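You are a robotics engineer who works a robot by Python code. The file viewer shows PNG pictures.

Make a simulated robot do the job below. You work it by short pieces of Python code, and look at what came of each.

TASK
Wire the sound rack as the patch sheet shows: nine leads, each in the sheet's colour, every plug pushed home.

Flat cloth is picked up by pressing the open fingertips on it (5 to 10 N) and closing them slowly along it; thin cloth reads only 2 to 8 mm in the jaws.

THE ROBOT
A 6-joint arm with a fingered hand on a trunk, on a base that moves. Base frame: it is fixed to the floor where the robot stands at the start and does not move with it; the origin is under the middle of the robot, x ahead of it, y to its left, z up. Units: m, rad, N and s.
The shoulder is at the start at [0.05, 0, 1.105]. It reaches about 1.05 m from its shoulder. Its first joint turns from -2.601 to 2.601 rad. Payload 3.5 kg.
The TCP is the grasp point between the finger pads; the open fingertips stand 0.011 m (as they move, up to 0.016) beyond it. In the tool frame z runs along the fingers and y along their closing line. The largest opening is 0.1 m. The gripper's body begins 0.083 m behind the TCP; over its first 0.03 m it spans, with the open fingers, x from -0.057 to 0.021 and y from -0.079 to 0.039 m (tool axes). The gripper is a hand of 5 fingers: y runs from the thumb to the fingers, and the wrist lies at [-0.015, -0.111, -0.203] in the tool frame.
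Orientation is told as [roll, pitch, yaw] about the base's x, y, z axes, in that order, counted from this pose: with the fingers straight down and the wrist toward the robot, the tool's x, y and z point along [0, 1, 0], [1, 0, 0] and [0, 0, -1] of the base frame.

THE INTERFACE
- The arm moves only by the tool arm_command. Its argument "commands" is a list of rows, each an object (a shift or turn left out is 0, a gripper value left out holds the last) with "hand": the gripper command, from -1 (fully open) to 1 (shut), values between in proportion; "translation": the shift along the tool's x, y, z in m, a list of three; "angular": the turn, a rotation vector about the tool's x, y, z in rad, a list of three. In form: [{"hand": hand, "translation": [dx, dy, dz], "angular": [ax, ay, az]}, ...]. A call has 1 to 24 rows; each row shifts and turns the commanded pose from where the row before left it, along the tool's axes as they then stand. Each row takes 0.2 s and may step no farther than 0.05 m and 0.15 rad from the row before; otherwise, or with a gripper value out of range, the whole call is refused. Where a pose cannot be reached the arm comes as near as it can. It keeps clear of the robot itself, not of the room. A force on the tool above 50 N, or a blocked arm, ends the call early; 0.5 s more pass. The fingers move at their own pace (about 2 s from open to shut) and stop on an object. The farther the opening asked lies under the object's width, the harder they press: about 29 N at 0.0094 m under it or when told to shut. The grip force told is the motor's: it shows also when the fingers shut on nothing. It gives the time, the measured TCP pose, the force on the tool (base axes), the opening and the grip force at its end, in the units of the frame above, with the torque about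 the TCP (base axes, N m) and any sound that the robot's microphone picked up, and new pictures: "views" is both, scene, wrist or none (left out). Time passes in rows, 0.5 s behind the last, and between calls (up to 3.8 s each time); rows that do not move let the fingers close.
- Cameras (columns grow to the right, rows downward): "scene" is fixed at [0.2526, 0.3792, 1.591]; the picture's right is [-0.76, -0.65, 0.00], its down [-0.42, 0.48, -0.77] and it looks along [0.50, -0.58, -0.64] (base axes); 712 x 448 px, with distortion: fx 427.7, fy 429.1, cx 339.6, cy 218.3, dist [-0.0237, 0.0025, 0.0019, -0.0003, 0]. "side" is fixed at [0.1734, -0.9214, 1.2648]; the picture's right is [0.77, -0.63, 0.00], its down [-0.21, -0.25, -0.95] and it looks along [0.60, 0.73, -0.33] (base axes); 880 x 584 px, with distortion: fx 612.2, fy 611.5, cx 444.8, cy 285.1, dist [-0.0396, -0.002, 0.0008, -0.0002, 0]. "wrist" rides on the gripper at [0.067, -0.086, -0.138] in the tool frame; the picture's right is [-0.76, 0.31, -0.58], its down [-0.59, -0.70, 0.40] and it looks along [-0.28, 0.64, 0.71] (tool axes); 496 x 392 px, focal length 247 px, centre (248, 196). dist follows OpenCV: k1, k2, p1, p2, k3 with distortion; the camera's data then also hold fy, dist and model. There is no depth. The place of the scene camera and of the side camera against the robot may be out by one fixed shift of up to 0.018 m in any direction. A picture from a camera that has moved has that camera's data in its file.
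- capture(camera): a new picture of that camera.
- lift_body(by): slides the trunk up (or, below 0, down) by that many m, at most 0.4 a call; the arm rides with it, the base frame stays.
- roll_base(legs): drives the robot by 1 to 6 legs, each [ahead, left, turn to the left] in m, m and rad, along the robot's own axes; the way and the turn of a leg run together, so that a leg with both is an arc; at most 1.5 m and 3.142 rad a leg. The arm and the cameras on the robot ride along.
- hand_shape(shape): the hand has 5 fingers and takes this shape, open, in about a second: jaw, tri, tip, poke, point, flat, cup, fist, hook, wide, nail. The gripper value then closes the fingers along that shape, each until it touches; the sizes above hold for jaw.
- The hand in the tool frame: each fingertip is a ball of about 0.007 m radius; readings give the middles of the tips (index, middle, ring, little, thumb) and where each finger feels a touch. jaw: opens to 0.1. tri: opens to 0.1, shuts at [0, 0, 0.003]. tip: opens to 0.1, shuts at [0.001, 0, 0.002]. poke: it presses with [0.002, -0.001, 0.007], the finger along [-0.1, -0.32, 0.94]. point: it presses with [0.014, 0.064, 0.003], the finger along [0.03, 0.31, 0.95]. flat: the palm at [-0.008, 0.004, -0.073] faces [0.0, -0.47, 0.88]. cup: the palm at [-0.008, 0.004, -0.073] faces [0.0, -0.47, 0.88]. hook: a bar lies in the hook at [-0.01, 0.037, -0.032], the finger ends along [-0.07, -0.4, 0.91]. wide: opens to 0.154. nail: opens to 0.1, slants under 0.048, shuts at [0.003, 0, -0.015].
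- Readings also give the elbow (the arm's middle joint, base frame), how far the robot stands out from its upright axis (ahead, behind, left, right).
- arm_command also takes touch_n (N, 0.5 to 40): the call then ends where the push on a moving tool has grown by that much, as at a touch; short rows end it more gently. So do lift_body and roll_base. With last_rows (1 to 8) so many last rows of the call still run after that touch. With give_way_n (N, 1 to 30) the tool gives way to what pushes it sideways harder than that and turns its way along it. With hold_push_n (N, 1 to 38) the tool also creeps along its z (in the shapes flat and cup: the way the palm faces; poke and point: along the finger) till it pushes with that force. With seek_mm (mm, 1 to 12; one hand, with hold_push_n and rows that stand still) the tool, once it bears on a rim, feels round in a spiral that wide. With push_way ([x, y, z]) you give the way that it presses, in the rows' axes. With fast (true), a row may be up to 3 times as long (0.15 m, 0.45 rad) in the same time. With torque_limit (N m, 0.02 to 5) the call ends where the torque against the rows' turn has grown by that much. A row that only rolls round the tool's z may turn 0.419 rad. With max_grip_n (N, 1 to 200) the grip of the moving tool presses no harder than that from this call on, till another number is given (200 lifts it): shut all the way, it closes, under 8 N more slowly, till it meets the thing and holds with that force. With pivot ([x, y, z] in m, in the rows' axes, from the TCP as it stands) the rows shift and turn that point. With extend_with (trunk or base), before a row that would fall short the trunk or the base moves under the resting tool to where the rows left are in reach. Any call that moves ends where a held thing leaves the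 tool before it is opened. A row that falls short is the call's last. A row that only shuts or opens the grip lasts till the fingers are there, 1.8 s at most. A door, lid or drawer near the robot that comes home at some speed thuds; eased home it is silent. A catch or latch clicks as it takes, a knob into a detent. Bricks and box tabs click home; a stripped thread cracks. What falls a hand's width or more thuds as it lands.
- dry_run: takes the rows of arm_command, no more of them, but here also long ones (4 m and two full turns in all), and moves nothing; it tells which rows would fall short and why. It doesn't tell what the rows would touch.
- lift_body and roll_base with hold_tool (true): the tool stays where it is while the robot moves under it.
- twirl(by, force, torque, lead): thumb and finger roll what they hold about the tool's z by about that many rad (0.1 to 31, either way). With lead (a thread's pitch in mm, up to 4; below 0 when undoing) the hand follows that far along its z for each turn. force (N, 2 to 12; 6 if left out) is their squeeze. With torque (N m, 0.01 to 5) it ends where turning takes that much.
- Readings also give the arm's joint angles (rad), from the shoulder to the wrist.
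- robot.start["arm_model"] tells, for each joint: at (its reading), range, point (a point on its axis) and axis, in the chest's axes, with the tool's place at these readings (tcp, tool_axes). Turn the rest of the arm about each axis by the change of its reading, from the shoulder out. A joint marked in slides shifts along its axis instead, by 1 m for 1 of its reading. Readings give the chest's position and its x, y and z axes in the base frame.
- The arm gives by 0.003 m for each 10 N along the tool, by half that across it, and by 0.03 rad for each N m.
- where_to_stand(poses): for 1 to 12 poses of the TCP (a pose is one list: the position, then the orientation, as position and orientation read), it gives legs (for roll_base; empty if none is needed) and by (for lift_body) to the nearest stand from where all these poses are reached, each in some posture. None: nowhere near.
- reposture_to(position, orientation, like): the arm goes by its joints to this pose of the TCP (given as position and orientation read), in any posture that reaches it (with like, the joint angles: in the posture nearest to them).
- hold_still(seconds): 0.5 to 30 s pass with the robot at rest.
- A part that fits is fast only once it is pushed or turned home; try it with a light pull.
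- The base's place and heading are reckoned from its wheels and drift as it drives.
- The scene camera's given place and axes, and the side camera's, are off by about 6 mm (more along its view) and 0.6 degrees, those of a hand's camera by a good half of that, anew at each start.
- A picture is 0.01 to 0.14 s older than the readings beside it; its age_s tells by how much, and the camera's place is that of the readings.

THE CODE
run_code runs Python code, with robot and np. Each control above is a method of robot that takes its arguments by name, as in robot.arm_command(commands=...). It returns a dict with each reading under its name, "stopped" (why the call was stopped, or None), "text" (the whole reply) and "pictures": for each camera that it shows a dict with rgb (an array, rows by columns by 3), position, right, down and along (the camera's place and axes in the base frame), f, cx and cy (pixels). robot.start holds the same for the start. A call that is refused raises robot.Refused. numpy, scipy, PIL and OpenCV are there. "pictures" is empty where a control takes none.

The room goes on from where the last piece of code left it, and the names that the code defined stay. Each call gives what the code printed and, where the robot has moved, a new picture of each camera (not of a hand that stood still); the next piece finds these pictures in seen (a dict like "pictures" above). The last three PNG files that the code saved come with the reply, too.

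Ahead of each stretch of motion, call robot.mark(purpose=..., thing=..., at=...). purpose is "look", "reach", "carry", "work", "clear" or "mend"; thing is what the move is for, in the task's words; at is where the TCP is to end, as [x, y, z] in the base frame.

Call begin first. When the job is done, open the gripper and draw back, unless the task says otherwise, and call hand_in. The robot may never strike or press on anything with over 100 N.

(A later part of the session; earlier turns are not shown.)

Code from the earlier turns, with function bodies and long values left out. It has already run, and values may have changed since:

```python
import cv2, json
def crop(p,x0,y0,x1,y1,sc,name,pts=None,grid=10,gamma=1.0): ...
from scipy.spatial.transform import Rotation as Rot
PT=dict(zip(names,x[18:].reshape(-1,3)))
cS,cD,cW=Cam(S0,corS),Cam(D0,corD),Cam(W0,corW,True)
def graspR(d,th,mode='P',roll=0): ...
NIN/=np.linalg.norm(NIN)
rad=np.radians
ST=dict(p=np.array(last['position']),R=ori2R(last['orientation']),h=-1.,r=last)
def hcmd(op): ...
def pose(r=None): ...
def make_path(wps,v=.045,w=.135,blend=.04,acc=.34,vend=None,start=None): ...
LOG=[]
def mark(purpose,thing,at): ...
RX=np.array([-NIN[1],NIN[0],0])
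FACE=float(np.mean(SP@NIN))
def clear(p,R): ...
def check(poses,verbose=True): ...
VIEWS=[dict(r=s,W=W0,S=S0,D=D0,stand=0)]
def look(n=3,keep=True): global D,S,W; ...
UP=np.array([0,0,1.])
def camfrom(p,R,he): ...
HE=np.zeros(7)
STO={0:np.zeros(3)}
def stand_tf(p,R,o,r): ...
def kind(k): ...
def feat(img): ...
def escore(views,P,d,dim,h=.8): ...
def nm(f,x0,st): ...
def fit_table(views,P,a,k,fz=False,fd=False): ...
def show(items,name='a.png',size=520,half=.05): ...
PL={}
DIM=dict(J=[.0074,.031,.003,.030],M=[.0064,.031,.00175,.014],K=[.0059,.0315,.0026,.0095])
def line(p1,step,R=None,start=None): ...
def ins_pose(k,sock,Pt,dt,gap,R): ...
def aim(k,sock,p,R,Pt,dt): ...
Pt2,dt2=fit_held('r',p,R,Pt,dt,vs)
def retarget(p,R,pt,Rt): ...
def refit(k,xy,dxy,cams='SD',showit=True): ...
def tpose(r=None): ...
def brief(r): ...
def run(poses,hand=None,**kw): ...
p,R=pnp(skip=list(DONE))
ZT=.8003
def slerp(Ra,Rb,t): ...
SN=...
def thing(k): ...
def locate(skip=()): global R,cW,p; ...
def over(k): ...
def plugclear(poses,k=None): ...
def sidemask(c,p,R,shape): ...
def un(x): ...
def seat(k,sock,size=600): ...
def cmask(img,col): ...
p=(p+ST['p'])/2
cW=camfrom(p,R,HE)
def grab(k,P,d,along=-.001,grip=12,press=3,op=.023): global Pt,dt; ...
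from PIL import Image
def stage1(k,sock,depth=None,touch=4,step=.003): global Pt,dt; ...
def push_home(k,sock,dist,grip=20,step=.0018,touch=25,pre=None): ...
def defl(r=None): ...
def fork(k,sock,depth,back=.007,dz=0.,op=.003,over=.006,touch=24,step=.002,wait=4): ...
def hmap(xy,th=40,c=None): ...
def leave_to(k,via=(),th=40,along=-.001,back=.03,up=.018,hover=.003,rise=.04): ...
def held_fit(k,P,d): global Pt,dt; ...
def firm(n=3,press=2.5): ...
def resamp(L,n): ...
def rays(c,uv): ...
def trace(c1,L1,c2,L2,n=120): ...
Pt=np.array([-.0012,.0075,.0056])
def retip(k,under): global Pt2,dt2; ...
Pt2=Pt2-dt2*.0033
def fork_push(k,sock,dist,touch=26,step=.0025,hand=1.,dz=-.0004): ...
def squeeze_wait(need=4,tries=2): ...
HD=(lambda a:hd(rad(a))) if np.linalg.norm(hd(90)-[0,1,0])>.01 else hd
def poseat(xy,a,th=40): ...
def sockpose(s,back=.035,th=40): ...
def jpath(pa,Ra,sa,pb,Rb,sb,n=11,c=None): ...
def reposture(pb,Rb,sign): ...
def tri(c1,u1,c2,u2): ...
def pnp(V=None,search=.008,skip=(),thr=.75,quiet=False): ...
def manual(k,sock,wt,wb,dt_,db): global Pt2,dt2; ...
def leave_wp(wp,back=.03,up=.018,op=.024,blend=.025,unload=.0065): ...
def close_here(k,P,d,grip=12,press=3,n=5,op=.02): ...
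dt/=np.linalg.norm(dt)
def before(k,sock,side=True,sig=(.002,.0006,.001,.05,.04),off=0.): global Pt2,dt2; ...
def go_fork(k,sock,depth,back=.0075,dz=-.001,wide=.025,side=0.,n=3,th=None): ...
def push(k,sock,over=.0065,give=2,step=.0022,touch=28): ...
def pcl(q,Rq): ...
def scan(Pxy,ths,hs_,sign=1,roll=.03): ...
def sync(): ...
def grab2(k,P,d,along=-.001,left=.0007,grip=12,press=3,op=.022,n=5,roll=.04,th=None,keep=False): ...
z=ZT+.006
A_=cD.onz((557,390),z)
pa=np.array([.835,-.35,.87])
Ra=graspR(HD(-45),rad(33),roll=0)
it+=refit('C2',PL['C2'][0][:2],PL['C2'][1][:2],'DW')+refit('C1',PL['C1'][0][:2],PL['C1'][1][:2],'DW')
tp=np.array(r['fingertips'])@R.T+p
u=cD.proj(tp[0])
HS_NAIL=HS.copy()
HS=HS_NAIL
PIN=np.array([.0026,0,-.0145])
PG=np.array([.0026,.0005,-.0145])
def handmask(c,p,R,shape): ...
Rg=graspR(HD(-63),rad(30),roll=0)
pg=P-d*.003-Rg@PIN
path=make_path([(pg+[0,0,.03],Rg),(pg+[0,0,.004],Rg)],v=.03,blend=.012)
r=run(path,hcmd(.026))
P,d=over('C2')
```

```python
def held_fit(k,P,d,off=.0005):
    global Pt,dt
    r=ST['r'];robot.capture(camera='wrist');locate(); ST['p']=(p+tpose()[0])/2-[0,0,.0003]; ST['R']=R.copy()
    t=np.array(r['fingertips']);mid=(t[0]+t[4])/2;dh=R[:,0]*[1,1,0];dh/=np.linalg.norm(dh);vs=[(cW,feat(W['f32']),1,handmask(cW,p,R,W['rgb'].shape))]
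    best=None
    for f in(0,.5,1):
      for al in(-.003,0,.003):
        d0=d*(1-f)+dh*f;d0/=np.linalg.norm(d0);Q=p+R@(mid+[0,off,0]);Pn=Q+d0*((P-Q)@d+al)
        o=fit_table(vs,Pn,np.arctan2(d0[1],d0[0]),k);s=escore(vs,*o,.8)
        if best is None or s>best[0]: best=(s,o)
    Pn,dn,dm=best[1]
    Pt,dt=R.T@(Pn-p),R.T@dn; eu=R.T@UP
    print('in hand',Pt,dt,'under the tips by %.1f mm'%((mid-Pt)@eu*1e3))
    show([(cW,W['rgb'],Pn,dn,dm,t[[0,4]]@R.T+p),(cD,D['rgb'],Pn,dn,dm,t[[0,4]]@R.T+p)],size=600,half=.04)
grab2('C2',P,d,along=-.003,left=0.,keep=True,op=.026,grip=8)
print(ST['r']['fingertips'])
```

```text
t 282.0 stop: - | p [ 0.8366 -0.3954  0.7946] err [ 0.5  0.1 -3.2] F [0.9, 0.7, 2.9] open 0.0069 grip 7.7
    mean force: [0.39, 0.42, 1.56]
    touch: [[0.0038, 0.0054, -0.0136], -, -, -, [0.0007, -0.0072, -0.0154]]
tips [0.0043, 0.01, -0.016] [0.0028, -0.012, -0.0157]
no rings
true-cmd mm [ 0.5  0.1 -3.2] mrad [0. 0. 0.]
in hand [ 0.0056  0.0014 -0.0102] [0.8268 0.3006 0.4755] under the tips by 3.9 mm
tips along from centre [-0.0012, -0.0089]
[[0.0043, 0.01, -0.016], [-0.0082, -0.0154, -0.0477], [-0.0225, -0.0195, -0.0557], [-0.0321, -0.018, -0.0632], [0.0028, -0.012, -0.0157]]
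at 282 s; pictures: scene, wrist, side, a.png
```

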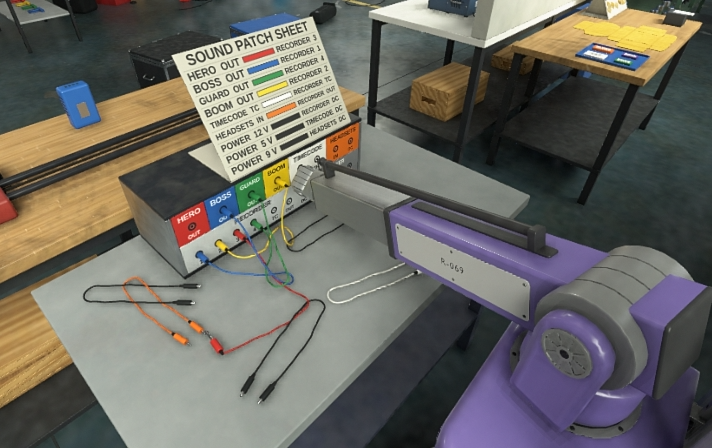

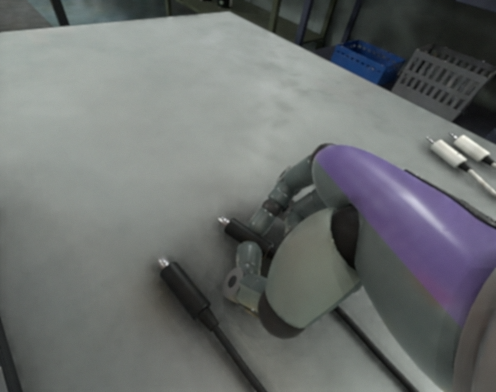

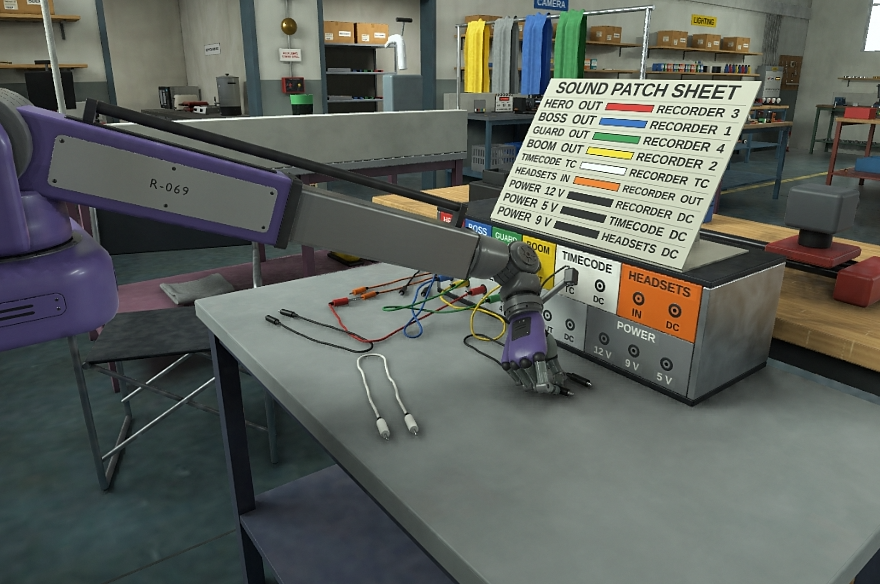

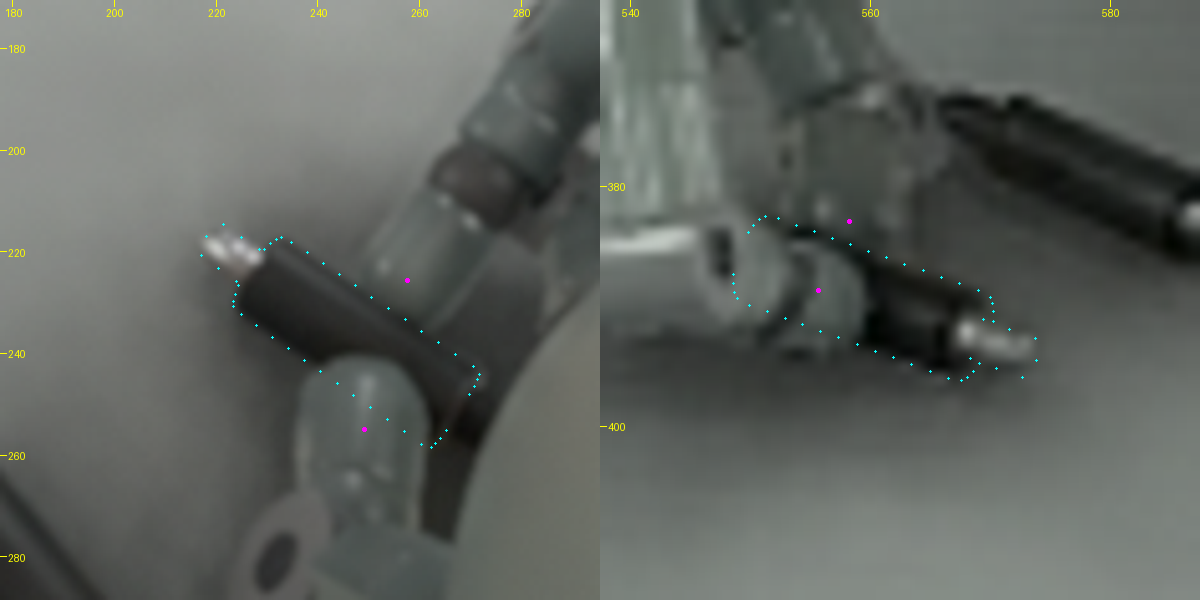

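```python
def about_pin(dp,dang):
    Rn=Rot.from_rotvec([0,0,dang]).as_matrix()@ST['R'];return ST['p']+ST['R']@PIN+dp-Rn@PIN,Rn
w1_=about_pin(UP*.008,0.);w2_=about_pin(np.array([-.012,.035,.012]),rad(60))
path=make_path([w1_,w2_],v=.02,w=.135,blend=.006,acc=.4);check(path);print(min(pcl(*q) for q in path))
mark('carry',thing('C2')+' to '+SN['RDC'],path[-1][0])
r=run(path);print(r['fingertips'])
robot.capture(camera='wrist')
before('C2','RDC',off=.001,sig=(.002,.001,.0015,.15,.15))
```

```text
10 rows; margin 0.327 (joint 3, row 0) max step [0.02 0.01 0.   0.02 0.03 0.11 0.11] end [ 0.35  1.18  0.    0.12  2.32  0.68 -1.17] | table 0.011 (0, 8) rack 0.027 (0, 16)
0.006009276152142242
t 284.5 stop: - | p [ 0.8261 -0.3563  0.8035] err [-1.3  0.  -2.8] F [0.4, 0.8, 0.2] open 0.0062 grip 3.6
    touch: [[0.0042, 0.0051, -0.0128], -, -, -, [0.0007, -0.0061, -0.0133]]
[[0.0039, 0.0104, -0.0149], [-0.0075, -0.0157, -0.0436], [-0.0232, -0.0197, -0.0511], [-0.0318, -0.0172, -0.059], [0.0027, -0.0125, -0.0165]]
pnp 3 rings; shift [-0.1 -0.6  1.2 -0.1  0.3  0.5] rms px 0.02 bad []
true-cmd mm [-1.3 -0.6 -1.6] mrad [ 4. -5. -5.]
held: along/side/up mm [-0.4  2.3 -1.6] yaw/pitch [ 0.021 -0.067]
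tip: gap 112.6 left -68.1 up -38.9 mm; axis left -0.327 up -0.063
plug [ 0.0044  0.0021 -0.009 ] [0.7863 0.3192 0.529 ] under the tips by 4.7 mm
at 285 s; pictures: scene, wrist, side, a.png
```

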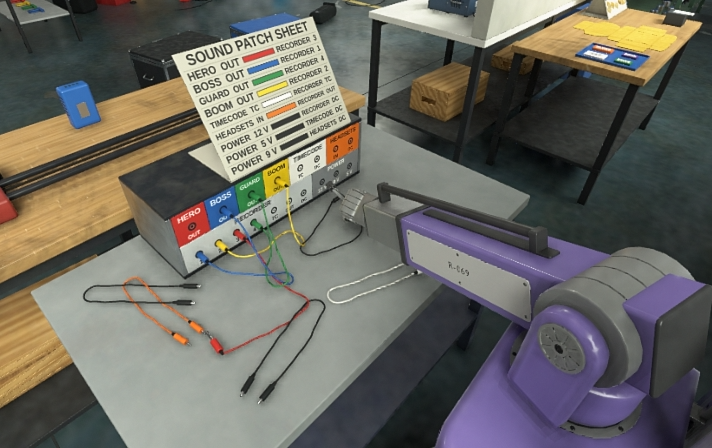

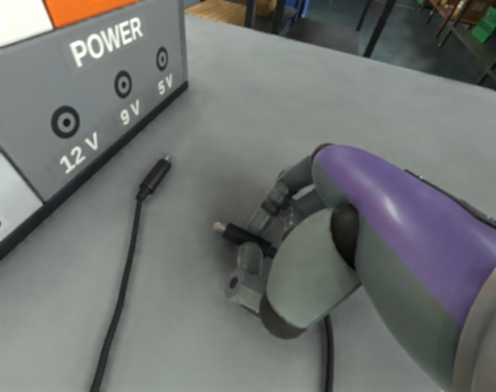

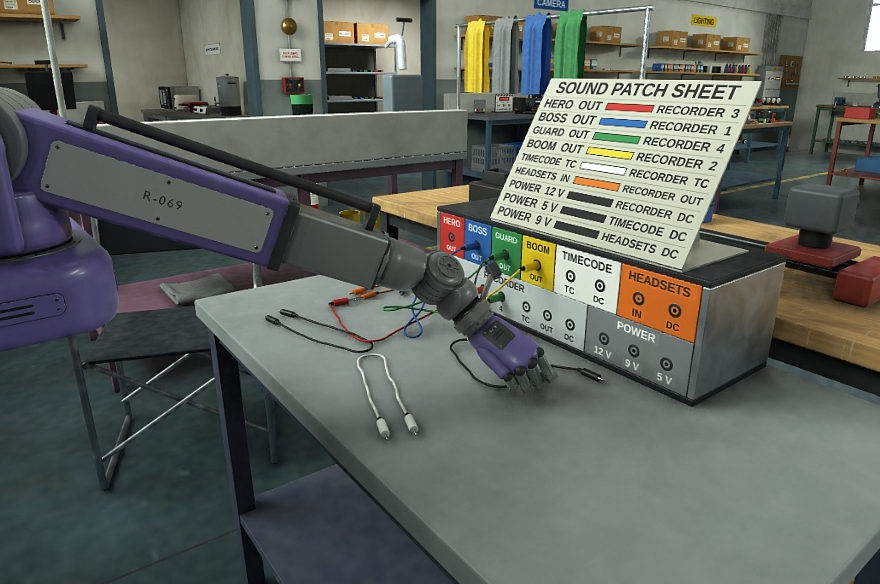

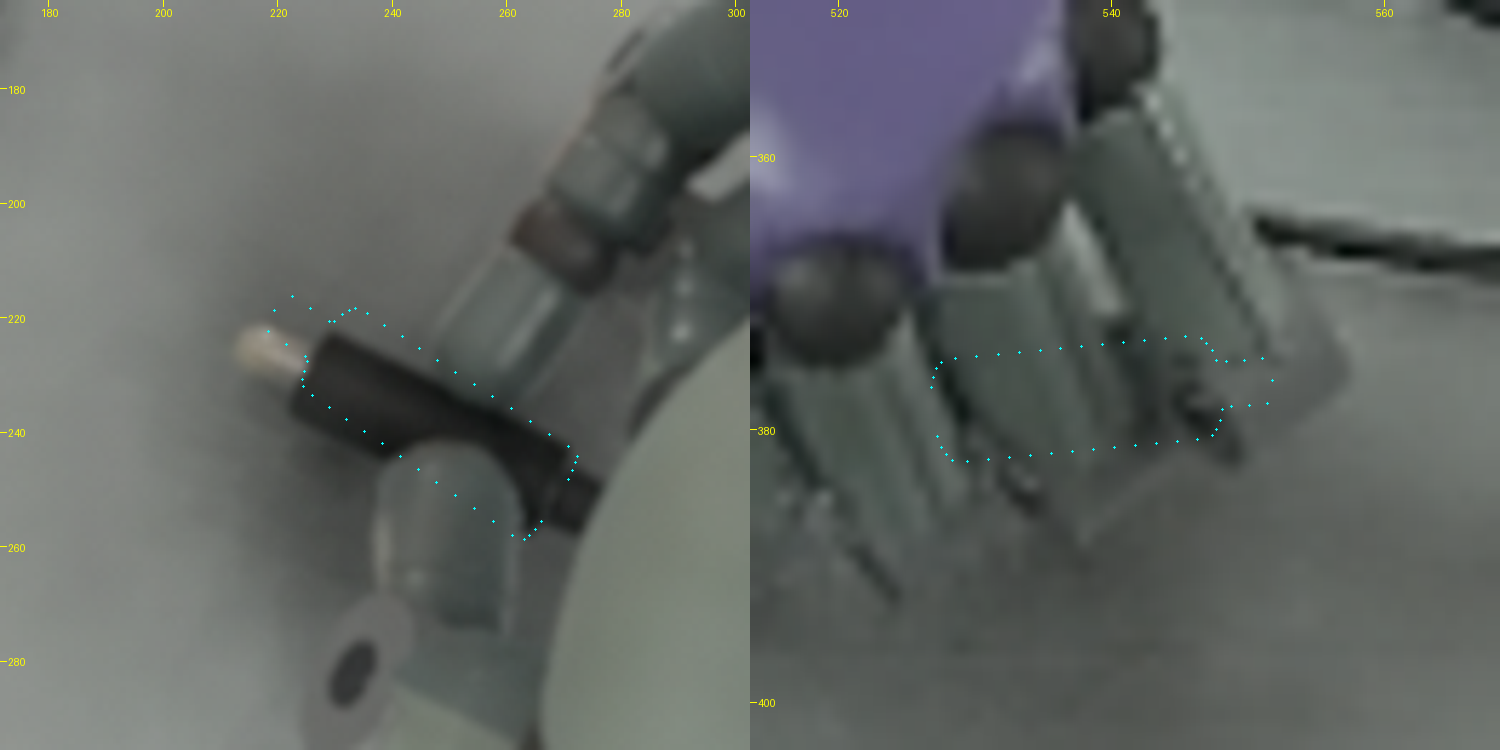

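```python
def inhand(k,sig=(.003,.0012,.0015,.15,.05),side=False,off=.0005,under=None,plot=True,sock=None):
    global Pt2,dt2
    t=np.array(ST['r']['fingertips']);mid=(t[0]+t[4])/2;dm=DIM[kind(k)];ey=np.array([0,1.,0])
    vs=[(cW,feat(W['f32']),1,handmask(cW,p,R,W['rgb'].shape))]
    if side: vs.append((cD,feat(D['f32']),.7,sidemask(cD,p,R,D['rgb'].shape)))
    pit0=np.arctan2(dt[2],dt[0]);al0=(Pt-mid)@dt;eu0=np.array([np.sin(pit0),0,-np.cos(pit0)]);un0=(mid-Pt)@eu0 if under is None else under
    def un(x):
        pit=pit0-x[4];y=dt[1]+x[3];dd=np.array([np.cos(pit)*np.sqrt(1-y*y),y,np.sin(pit)*np.sqrt(1-y*y)])
        return mid+ey*(off+x[1])+eu0*(x[2]-un0)+dd*(al0+x[0]),dd
    def f(x,h):
        a,b=un(x);return -escore(vs,p+R@a,R@b,dm,h)+.012*np.sum((x/np.array(sig))**2)
    best=None
    for y0 in(0,-dt[1]*.5,-dt[1]):
      for a0 in(-.002,.002):
        x=np.array([a0,0,0,y0,0.])
        for h in(1.4,.8): o=nm(lambda x:f(x,h),x,[.001,.0006,.001,.03,.03]);x=o.x
        if best is None or o.fun<best.fun: best=o
    x=best.x;Pt2,dt2=un(x);print('held: along/side/up mm',(x[:3]*1e3).round(1),'yaw/pitch',x[3:].round(3),'plug',Pt2,dt2,'under %.1f'%((un0-x[2])*1e3))
    if sock: aim(k,sock,p,R,Pt2,dt2)
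    if plot: show([(c,im['rgb'],p+R@Pt2,R@dt2,dm,[PT[sock]] if sock else []) for c,im in((cW,W),(cD,D))],size=750,half=.035)
inhand('C2',sig=(.003,.0012,.0015,.15,.3),plot=False)
inhand('C2')
```

```text
held: along/side/up mm [-0.1  0.  -1.4] yaw/pitch [-0.096 -0.132] plug [ 0.0047  0.0005 -0.0083] [0.7766 0.2051 0.5957] under 5.1
held: along/side/up mm [-0.4  0.1 -1.6] yaw/pitch [-0.151 -0.02 ] plug [ 0.0047  0.0003 -0.0087] [0.8468 0.15   0.5103] under 5.3
at 285 s; pictures: a.png
```

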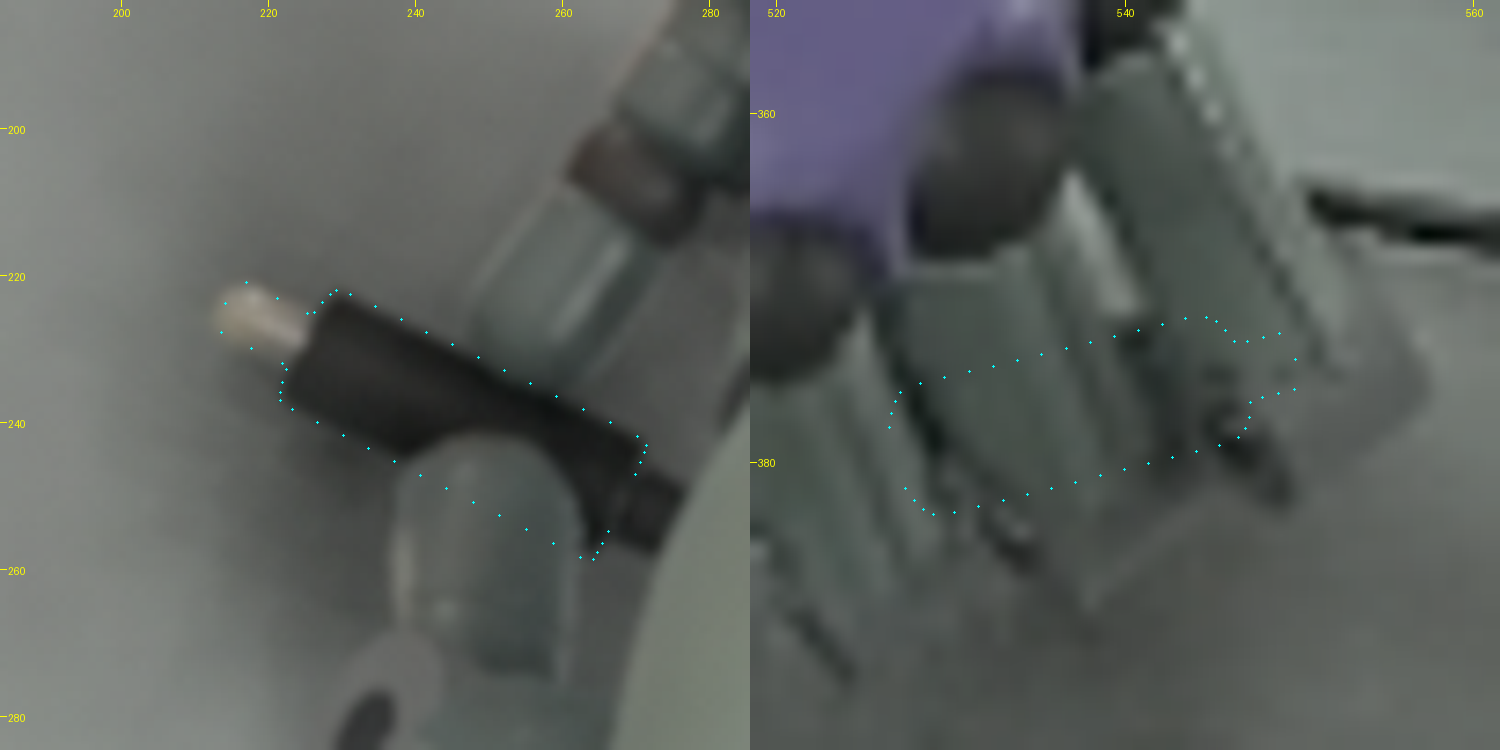

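```python
Pt,dt=Pt2.copy(),dt2.copy();sync()
pi_,Ri=ins_pose('C2','RDC',Pt,dt,.007,graspR(NIN,rad(30),roll=0))
path=make_path([(pi_-NIN*.03+[0,0,.002],Ri),(pi_,Ri)],v=.032,acc=.3,blend=.02);check(path);plugclear(path,'C2')
mark('carry',thing('C2')+' to '+SN['RDC'],pi_)
r=run(path);print(r['fingertips'])
robot.capture(camera='wrist');locate()
inhand('C2',sig=(.003,.0012,.0015,.15,.3),plot=False,sock='RDC')
inhand('C2',sock='RDC')
```

```text
7 rows; margin 0.444 (joint 4, row 6) max step [0.02 0.02 0.   0.02 0.03 0.01 0.04] end [ 0.25  1.27  0.    0.17  2.42  0.69 -1.31] | table 0.018 (0, 9) rack 0.026 (6, 0)
gap to seated plugs 0.037, pin to rack 0.007
t 286.6 stop: - | p [ 0.9345 -0.3041  0.8424] err [ 2.1 -0.7  0.3] F [-1.0, 0.1, -0.1] open 0.0053 grip 3.4
    touch: [[0.0033, 0.0054, -0.0134], -, -, -, [0.0007, -0.0061, -0.0114]]
[[0.0039, 0.0104, -0.0149], [-0.0082, -0.0147, -0.0423], [-0.0232, -0.0197, -0.0511], [-0.0313, -0.0167, -0.057], [0.0021, -0.0121, -0.0147]]
pnp 8 rings; shift [-0.9 -0.3 -0.6 -0.9 -0.8  0. ] rms px 0.09 bad []
true-cmd mm [ 1.2 -1.  -0.3] mrad [ 0.  3. -1.]
held: along/side/up mm [-0.   0.1 -0.7] yaw/pitch [ 0.069 -0.178] plug [ 0.0039  0.0008 -0.0074] [0.7335 0.2186 0.6435] under 5.0
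tip: gap 6.2 left -3.2 up -6.3 mm; axis left -0.073 up -0.175
held: along/side/up mm [-0.2  0.2 -1.1] yaw/pitch [-0.001 -0.031] plug [ 0.004   0.0005 -0.0077] [0.8306 0.149  0.5366] under 5.4
tip: gap 5.9 left -1.1 up -2.4 mm; axis left 0.000 up -0.034
at 287 s; pictures: scene, wrist, side, a.png
```

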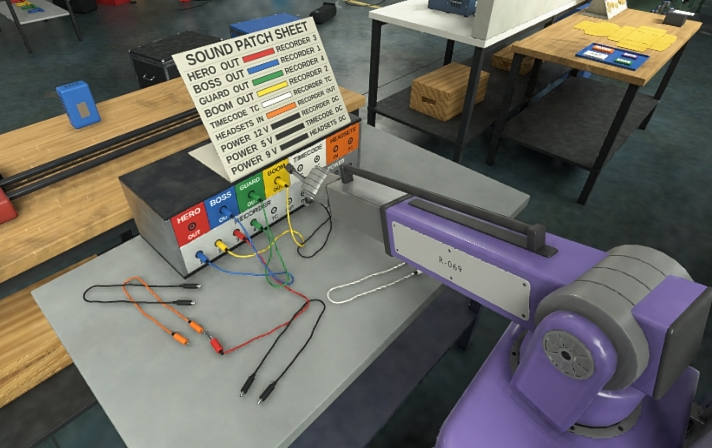

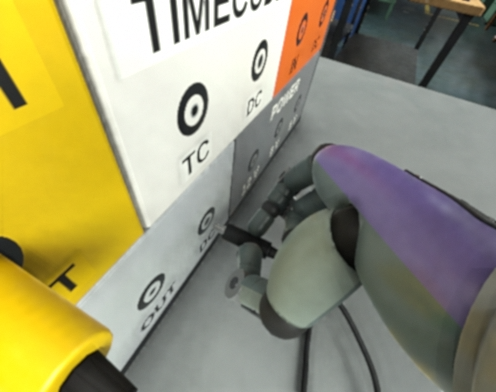

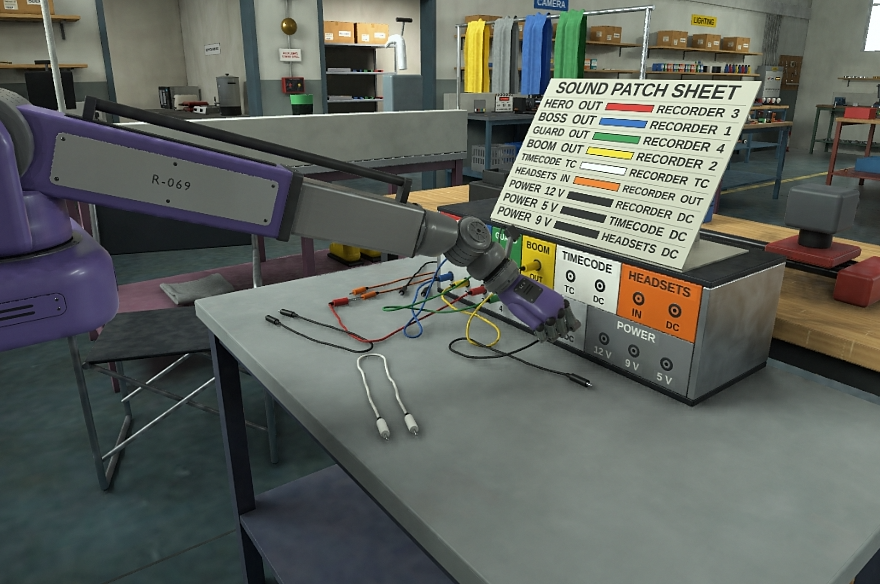

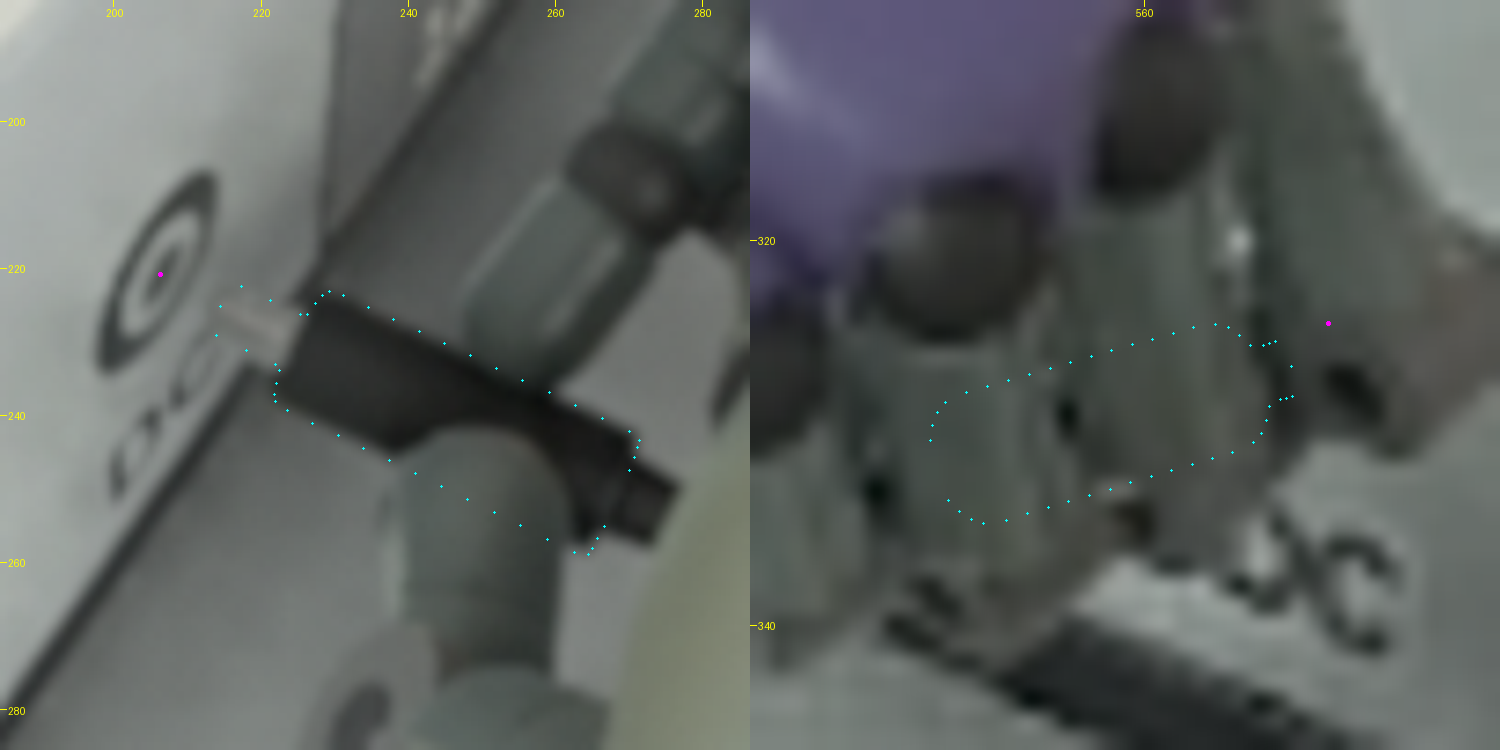

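```python
def pitch_profile(V,k,Pt_,dt_,pp=None,RR=None):
    r0=ST['r'];ST['r']=V['r']
    pp,RR=stand_tf(*pose(V['r']),STO[V['stand']],V['r']);c=camfrom(pp,RR,HE);vs=[(c,feat(V['W']['f32']),1,handmask(c,pp,RR,V['W']['rgb'].shape))];ST['r']=r0
    dm=DIM[kind(k)];los=RR.T@(c.t-pp)-Pt_;los-=dt_*(los@dt_);los/=np.linalg.norm(los);n=np.cross(los,dt_);o=[]
    for a in np.arange(-.3,.31,.075):
        def un(x): dd=dt_*np.cos(a)+los*np.sin(a)+n*x[2];return Pt_+dt_*x[0]+n*x[1],dd/np.linalg.norm(dd)
        so=nm(lambda x:-escore(vs,pp+RR@un(x)[0],RR@un(x)[1],dm,.8),np.zeros(3),[.0007,.0005,.02]);o.append('%.3f:%.3f'%(a,-so.fun))
    print(' '.join(o))
for i in range(-6,0): print(i,VIEWS[i]['r']['time'])
Vg=[V for V in VIEWS if abs(V['r']['time']-282.0)<.05][-1];Vh=[V for V in VIEWS if abs(V['r']['time']-278.6)<.05][-1]
pitch_profile(Vg,'C2',np.array([0.0056,0.0014,-0.0102]),np.array([0.8268,0.3006,0.4755]))
pitch_profile([V for V in VIEWS if abs(V['r']['time']-284.5)<.05][-1],'C2',Pt,dt)
pitch_profile(VIEWS[-1],'C2',Pt2,dt2)
a=np.hstack([np.array(crop(V['W'],205,205,290,270,7,None,grid=0,gamma=.55)) for V in(Vg,VIEWS[-1])]);Image.fromarray(a).save('a.png')
```

```text
-6 272.0
-5 276.9
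-4 278.6
-3 282.0
-2 284.5
-1 286.6
-0.300:1.613 -0.225:1.601 -0.150:1.624 -0.075:1.627 0.000:1.598 0.075:1.577 0.150:1.564 0.225:1.530 0.300:1.520
-0.300:1.692 -0.225:1.720 -0.150:1.735 -0.075:1.738 0.000:1.745 0.075:1.736 0.150:1.682 0.225:1.702 0.300:1.697
-0.300:1.867 -0.225:1.895 -0.150:1.886 -0.075:1.879 0.000:1.870 0.075:1.839 0.150:1.809 0.225:1.820 0.300:1.843
at 287 s; pictures: a.png
```

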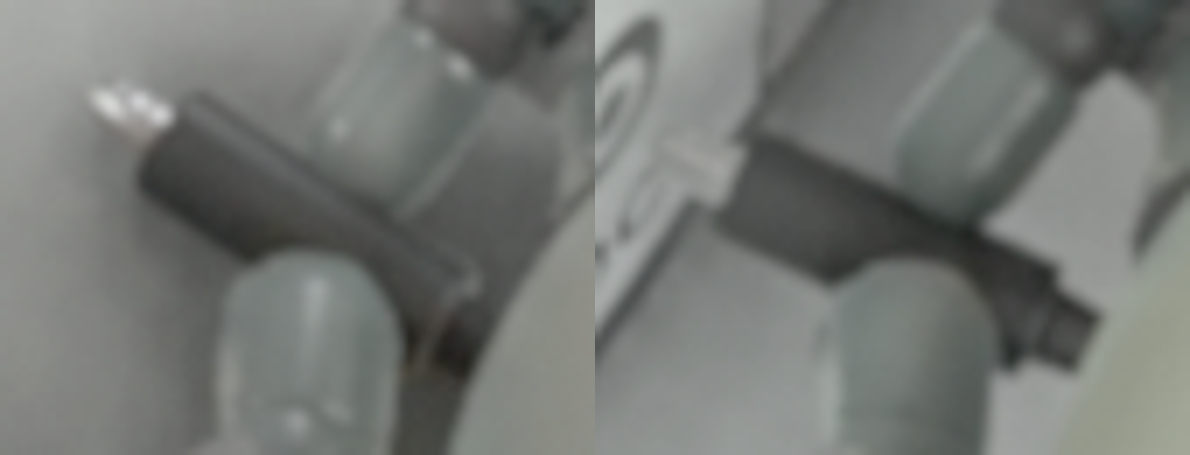

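```python
def stage1(k,sock,depth=None,touch=4,step=.003,gap=.004,hang=True):
    global Pt,dt
    Pt,dt=Pt2,dt2; dm=DIM[kind(k)]; depth=depth or min(dm[3]-.001,.013)
    p1,R1=retarget(p,R,*ins_pose(k,sock,Pt,dt,gap,R))
    n=max(2,int(np.ceil(Rot.from_matrix(ST['R'].T@R1).magnitude()/.06)))
    path=[(ST['p']+(p1-ST['p'])*(i+1)/n,slerp(ST['R'],R1,(i+1)/n)) for i in range(n)]+line(p1+NIN*(gap+depth),step,start=(p1,R1))
    check(path[-1:])
    mark('work',thing(k)+' into '+SN[sock],path[-1][0])
    r=run(path,touch_n=touch);print('tips',r['fingertips'][0],r['fingertips'][4])
    robot.capture(camera='wrist');locate(skip=[sock]);aim(k,sock,p,R,Pt,dt)
    return (p+R@(Pt+dt*(dm[1]/2+dm[3]))-PT[sock])@NIN
g=stage1('C2','RDC',depth=.0095,touch=3,step=.002,gap=.003)
seat('C2','RDC',size=750)
```

```text
1 rows; margin 0.467 (joint 4, row 0) max step [0.   0.   0.   0.01 0.02 0.02 0.04] end [ 0.25  1.27  0.    0.18  2.4   0.67 -1.27] | table 0.051 (0, 9) rack 0.010 (0, 0)
t 288.9 stop: stopped in row 9: the force on the tool changed by as much as was asked; th | p [ 0.9432 -0.3042  0.8432] err [-4.9 -1.3 -0.5] F [0.2, 0.6, 0.1] open 0.0029 grip 7.3
    touch: [[-0.0004, 0.0063, -0.0089], -, -, -, [-0.0018, -0.0056, -0.0071]]
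tips [0.004, 0.0093, -0.0161] [0.0034, -0.0109, -0.0154]
pnp 7 rings; shift [ 0.4  0.7 -0.2  0.1 -0.6  0.6] rms px 0.07 bad []
true-cmd mm [ 0.3 -0.8 -0.7] mrad [-5.  5.  1.]
tip: gap -3.8 left 0.3 up -0.4 mm; axis left 0.002 up -0.002
fingertip back/left/up from the socket [24.6 -9.1  6.8]
fingertip back/left/up from the socket [27.7 10.9  5.7]
at 289 s; pictures: scene, wrist, side, a.png
```

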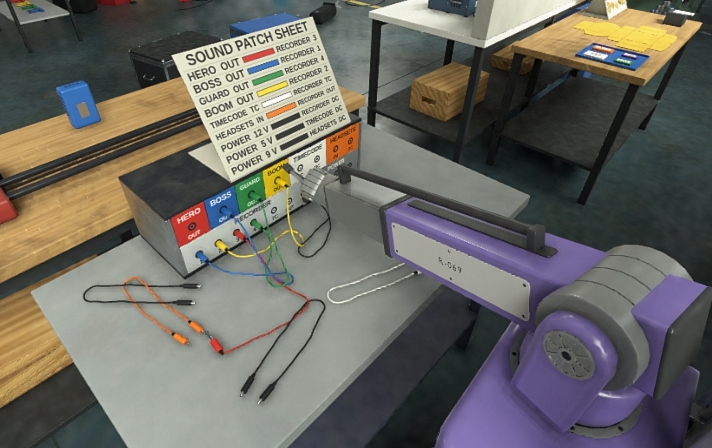

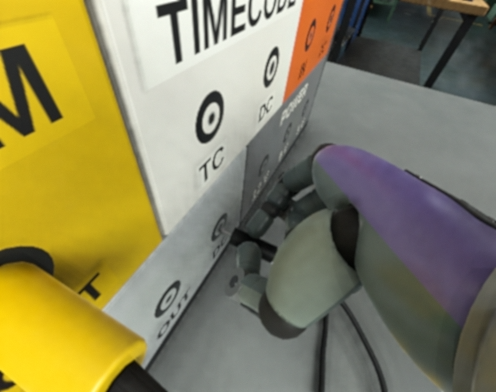

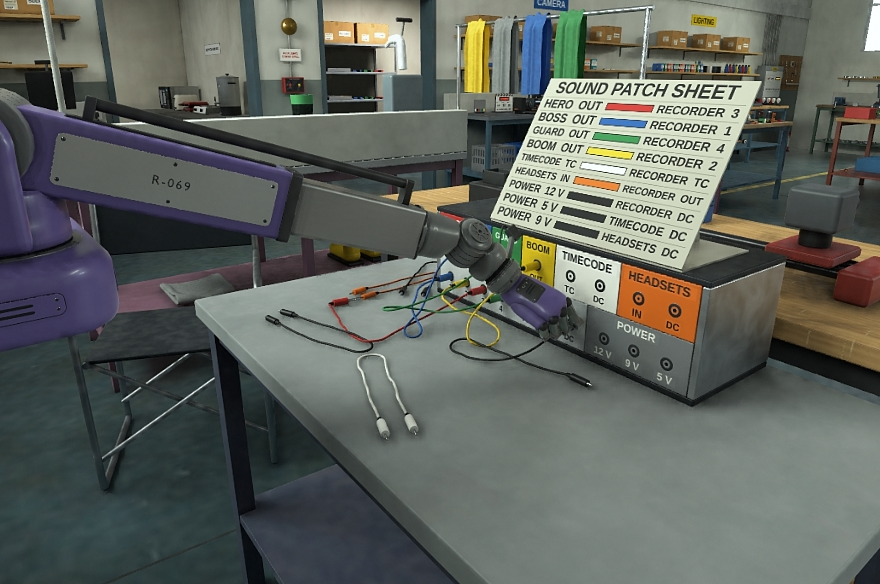

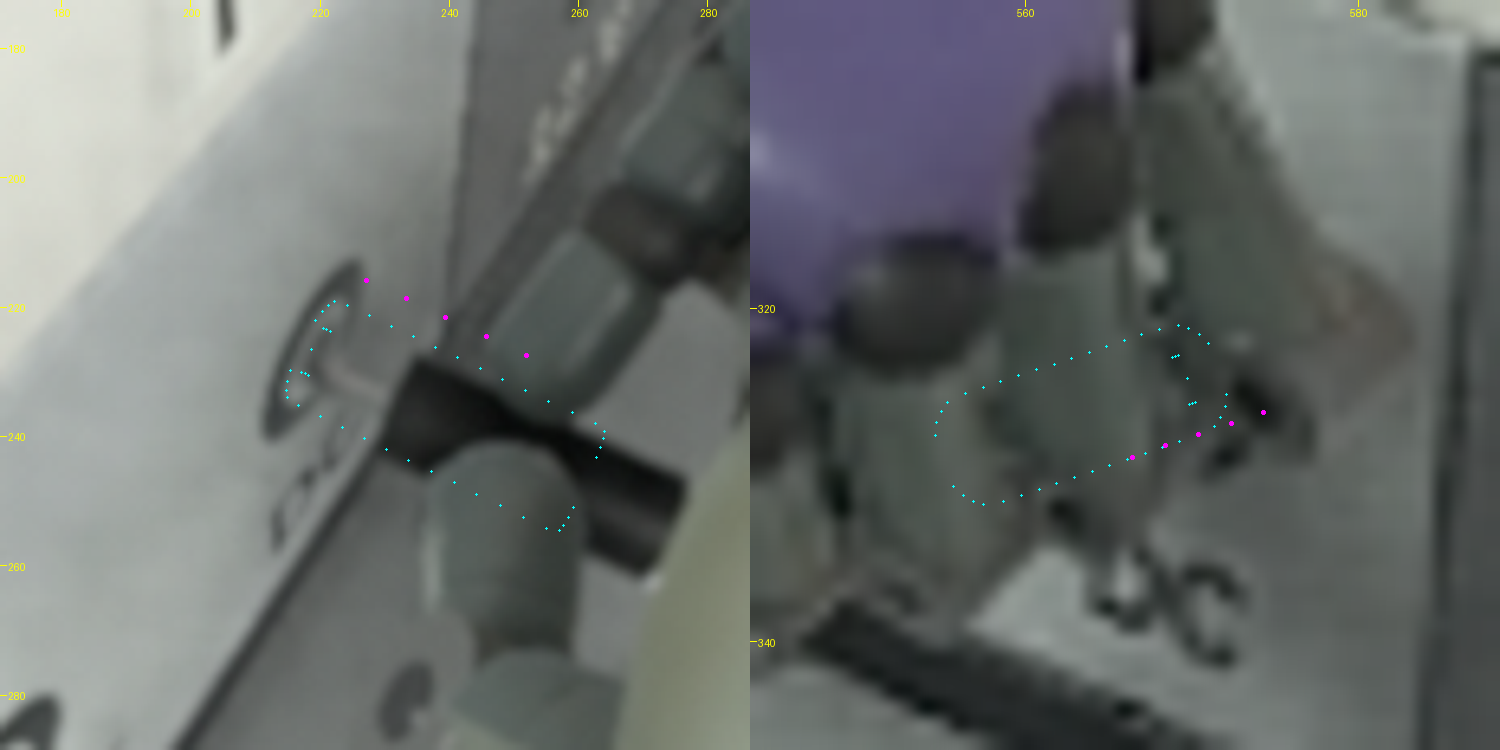

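```python
def onface(c,u,gap=0.):
    a=rays(c,[u])[0];s=(FACE-gap-c.t@NIN)/(a@NIN);return c.t+a*s
for u in((219,230.5),(220,230.5),(218.5,229.5)):
    for gap in(0,.001): e=onface(cW,u,gap)-PT['RDC'];print(u,gap,'left %.1f up %.1f'%(e@RX*1e3,e[2]*1e3))
tc=np.array([ST['r']['touch'][0],ST['r']['touch'][4]])@R.T+p;e=tc.mean(0)-PT['RDC'];print('touch mid back/left/up',-e@NIN,e@RX,e[2])
vs=[(cW,feat(W['f32']),1,handmask(cW,p,R,W['rgb'].shape))];dm=DIM['K'];L=dm[1]/2+dm[3]
for up in(0,-.002,-.004,-.006,-.008):
    def un(x):
        a=NIN+RX*x[1]+UP*x[2];a/=np.linalg.norm(a);T=PT['RDC']+RX*x[0]+UP*up-NIN*x[3];return T-a*L,a
    so=min((nm(lambda x:-escore(vs,*un(x),dm,.8)+.012*(x[2]/.1)**2,np.array([l,0,0,0.]),[.001,.03,.03,.0007]) for l in(0,-.002,.002)),key=lambda o:o.fun)
    print(up,so.x.round(4),-so.fun)
crop(W,200,200,290,270,12,'a.png',grid=10,gamma=.6,pts=[cW.proj(PT['RDC'])]+[cW.proj(q) for q in tc])
```

```text
(219, 230.5) 0 left 0.5 up -3.9
(219, 230.5) 0.001 left 2.1 up -1.0
(220, 230.5) 0 left -0.9 up -5.7
(220, 230.5) 0.001 left 0.8 up -2.8
(218.5, 229.5) 0 left 1.1 up -1.8
(218.5, 229.5) 0.001 left 2.8 up 1.1
touch mid back/left/up 0.025814532484483198 -0.00031659337969259664 -0.0028633240884150535
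0 [0.0012 0.0659 0.1028 0.0011] 1.7735560225935636
-0.002 [0.0004 0.0559 0.069  0.0007] 1.7934804858931788
-0.004 [-0.0007  0.0353  0.0346  0.0003] 1.808805668487192
-0.006 [-0.0018  0.0202  0.0019 -0.    ] 1.8176480203663024
-0.008 [-0.0029  0.0086 -0.0269 -0.0003] 1.8085821701406808
at 289 s; pictures: a.png
```

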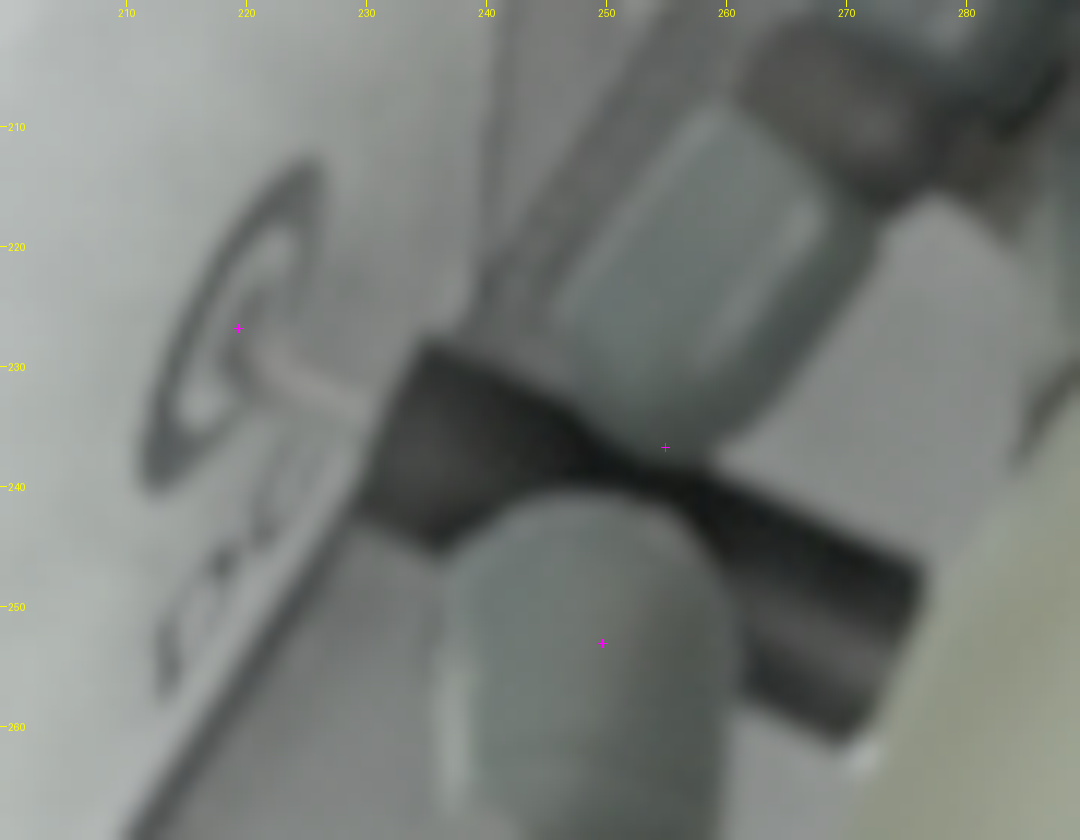

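```python
a=NIN+RX*.04+UP*.025;a/=np.linalg.norm(a);T=PT['RDC']+RX*(-.0001)+UP*(-.0033)-NIN*.0004
Pt2,dt2=R.T@(T-a*L-p),R.T@a;print(Pt2,dt2)
sync()
g=stage1('C2','RDC',depth=.006,touch=3,step=.0015,gap=.0022)
seat('C2','RDC',size=750)
crop(W,200,200,290,270,12,'b.png',grid=10,gamma=.6,pts=[cW.proj(PT['RDC'])])
```

```text
[-0.0016  0.0012 -0.0071] [0.8491 0.1111 0.5164]
1 rows; margin 0.474 (joint 4, row 0) max step [0.01 0.02 0.   0.01 0.   0.07 0.01] end [ 0.23  1.28  0.    0.19  2.39  0.73 -1.25] | table 0.056 (0, 9) rack 0.009 (0, 0)
t 291.3 stop: stopped in row 8: the force on the tool changed by as much as was asked; th | p [ 0.9481 -0.3028  0.8478] err [-1.8  0.   1. ] F [-0.3, -0.2, 1.2] open 0.0 grip 3.7
tips [0.0046, 0.0047, -0.0169] [0.0027, -0.0081, -0.0161]
pnp 5 rings; shift [ 1.3  0.2  0.  -0.3 -0.8  0.5] rms px 0.09 bad []
true-cmd mm [1.3 0.1 1. ] mrad [ 5. -3.  1.]
tip: gap -5.4 left 0.2 up 1.1 mm; axis left 0.001 up 0.003
fingertip back/left/up from the socket [19.3 -3.3 12.6]
fingertip back/left/up from the socket [21.9  9.3 10.9]
at 292 s; pictures: scene, wrist, side, a.png, b.png
```

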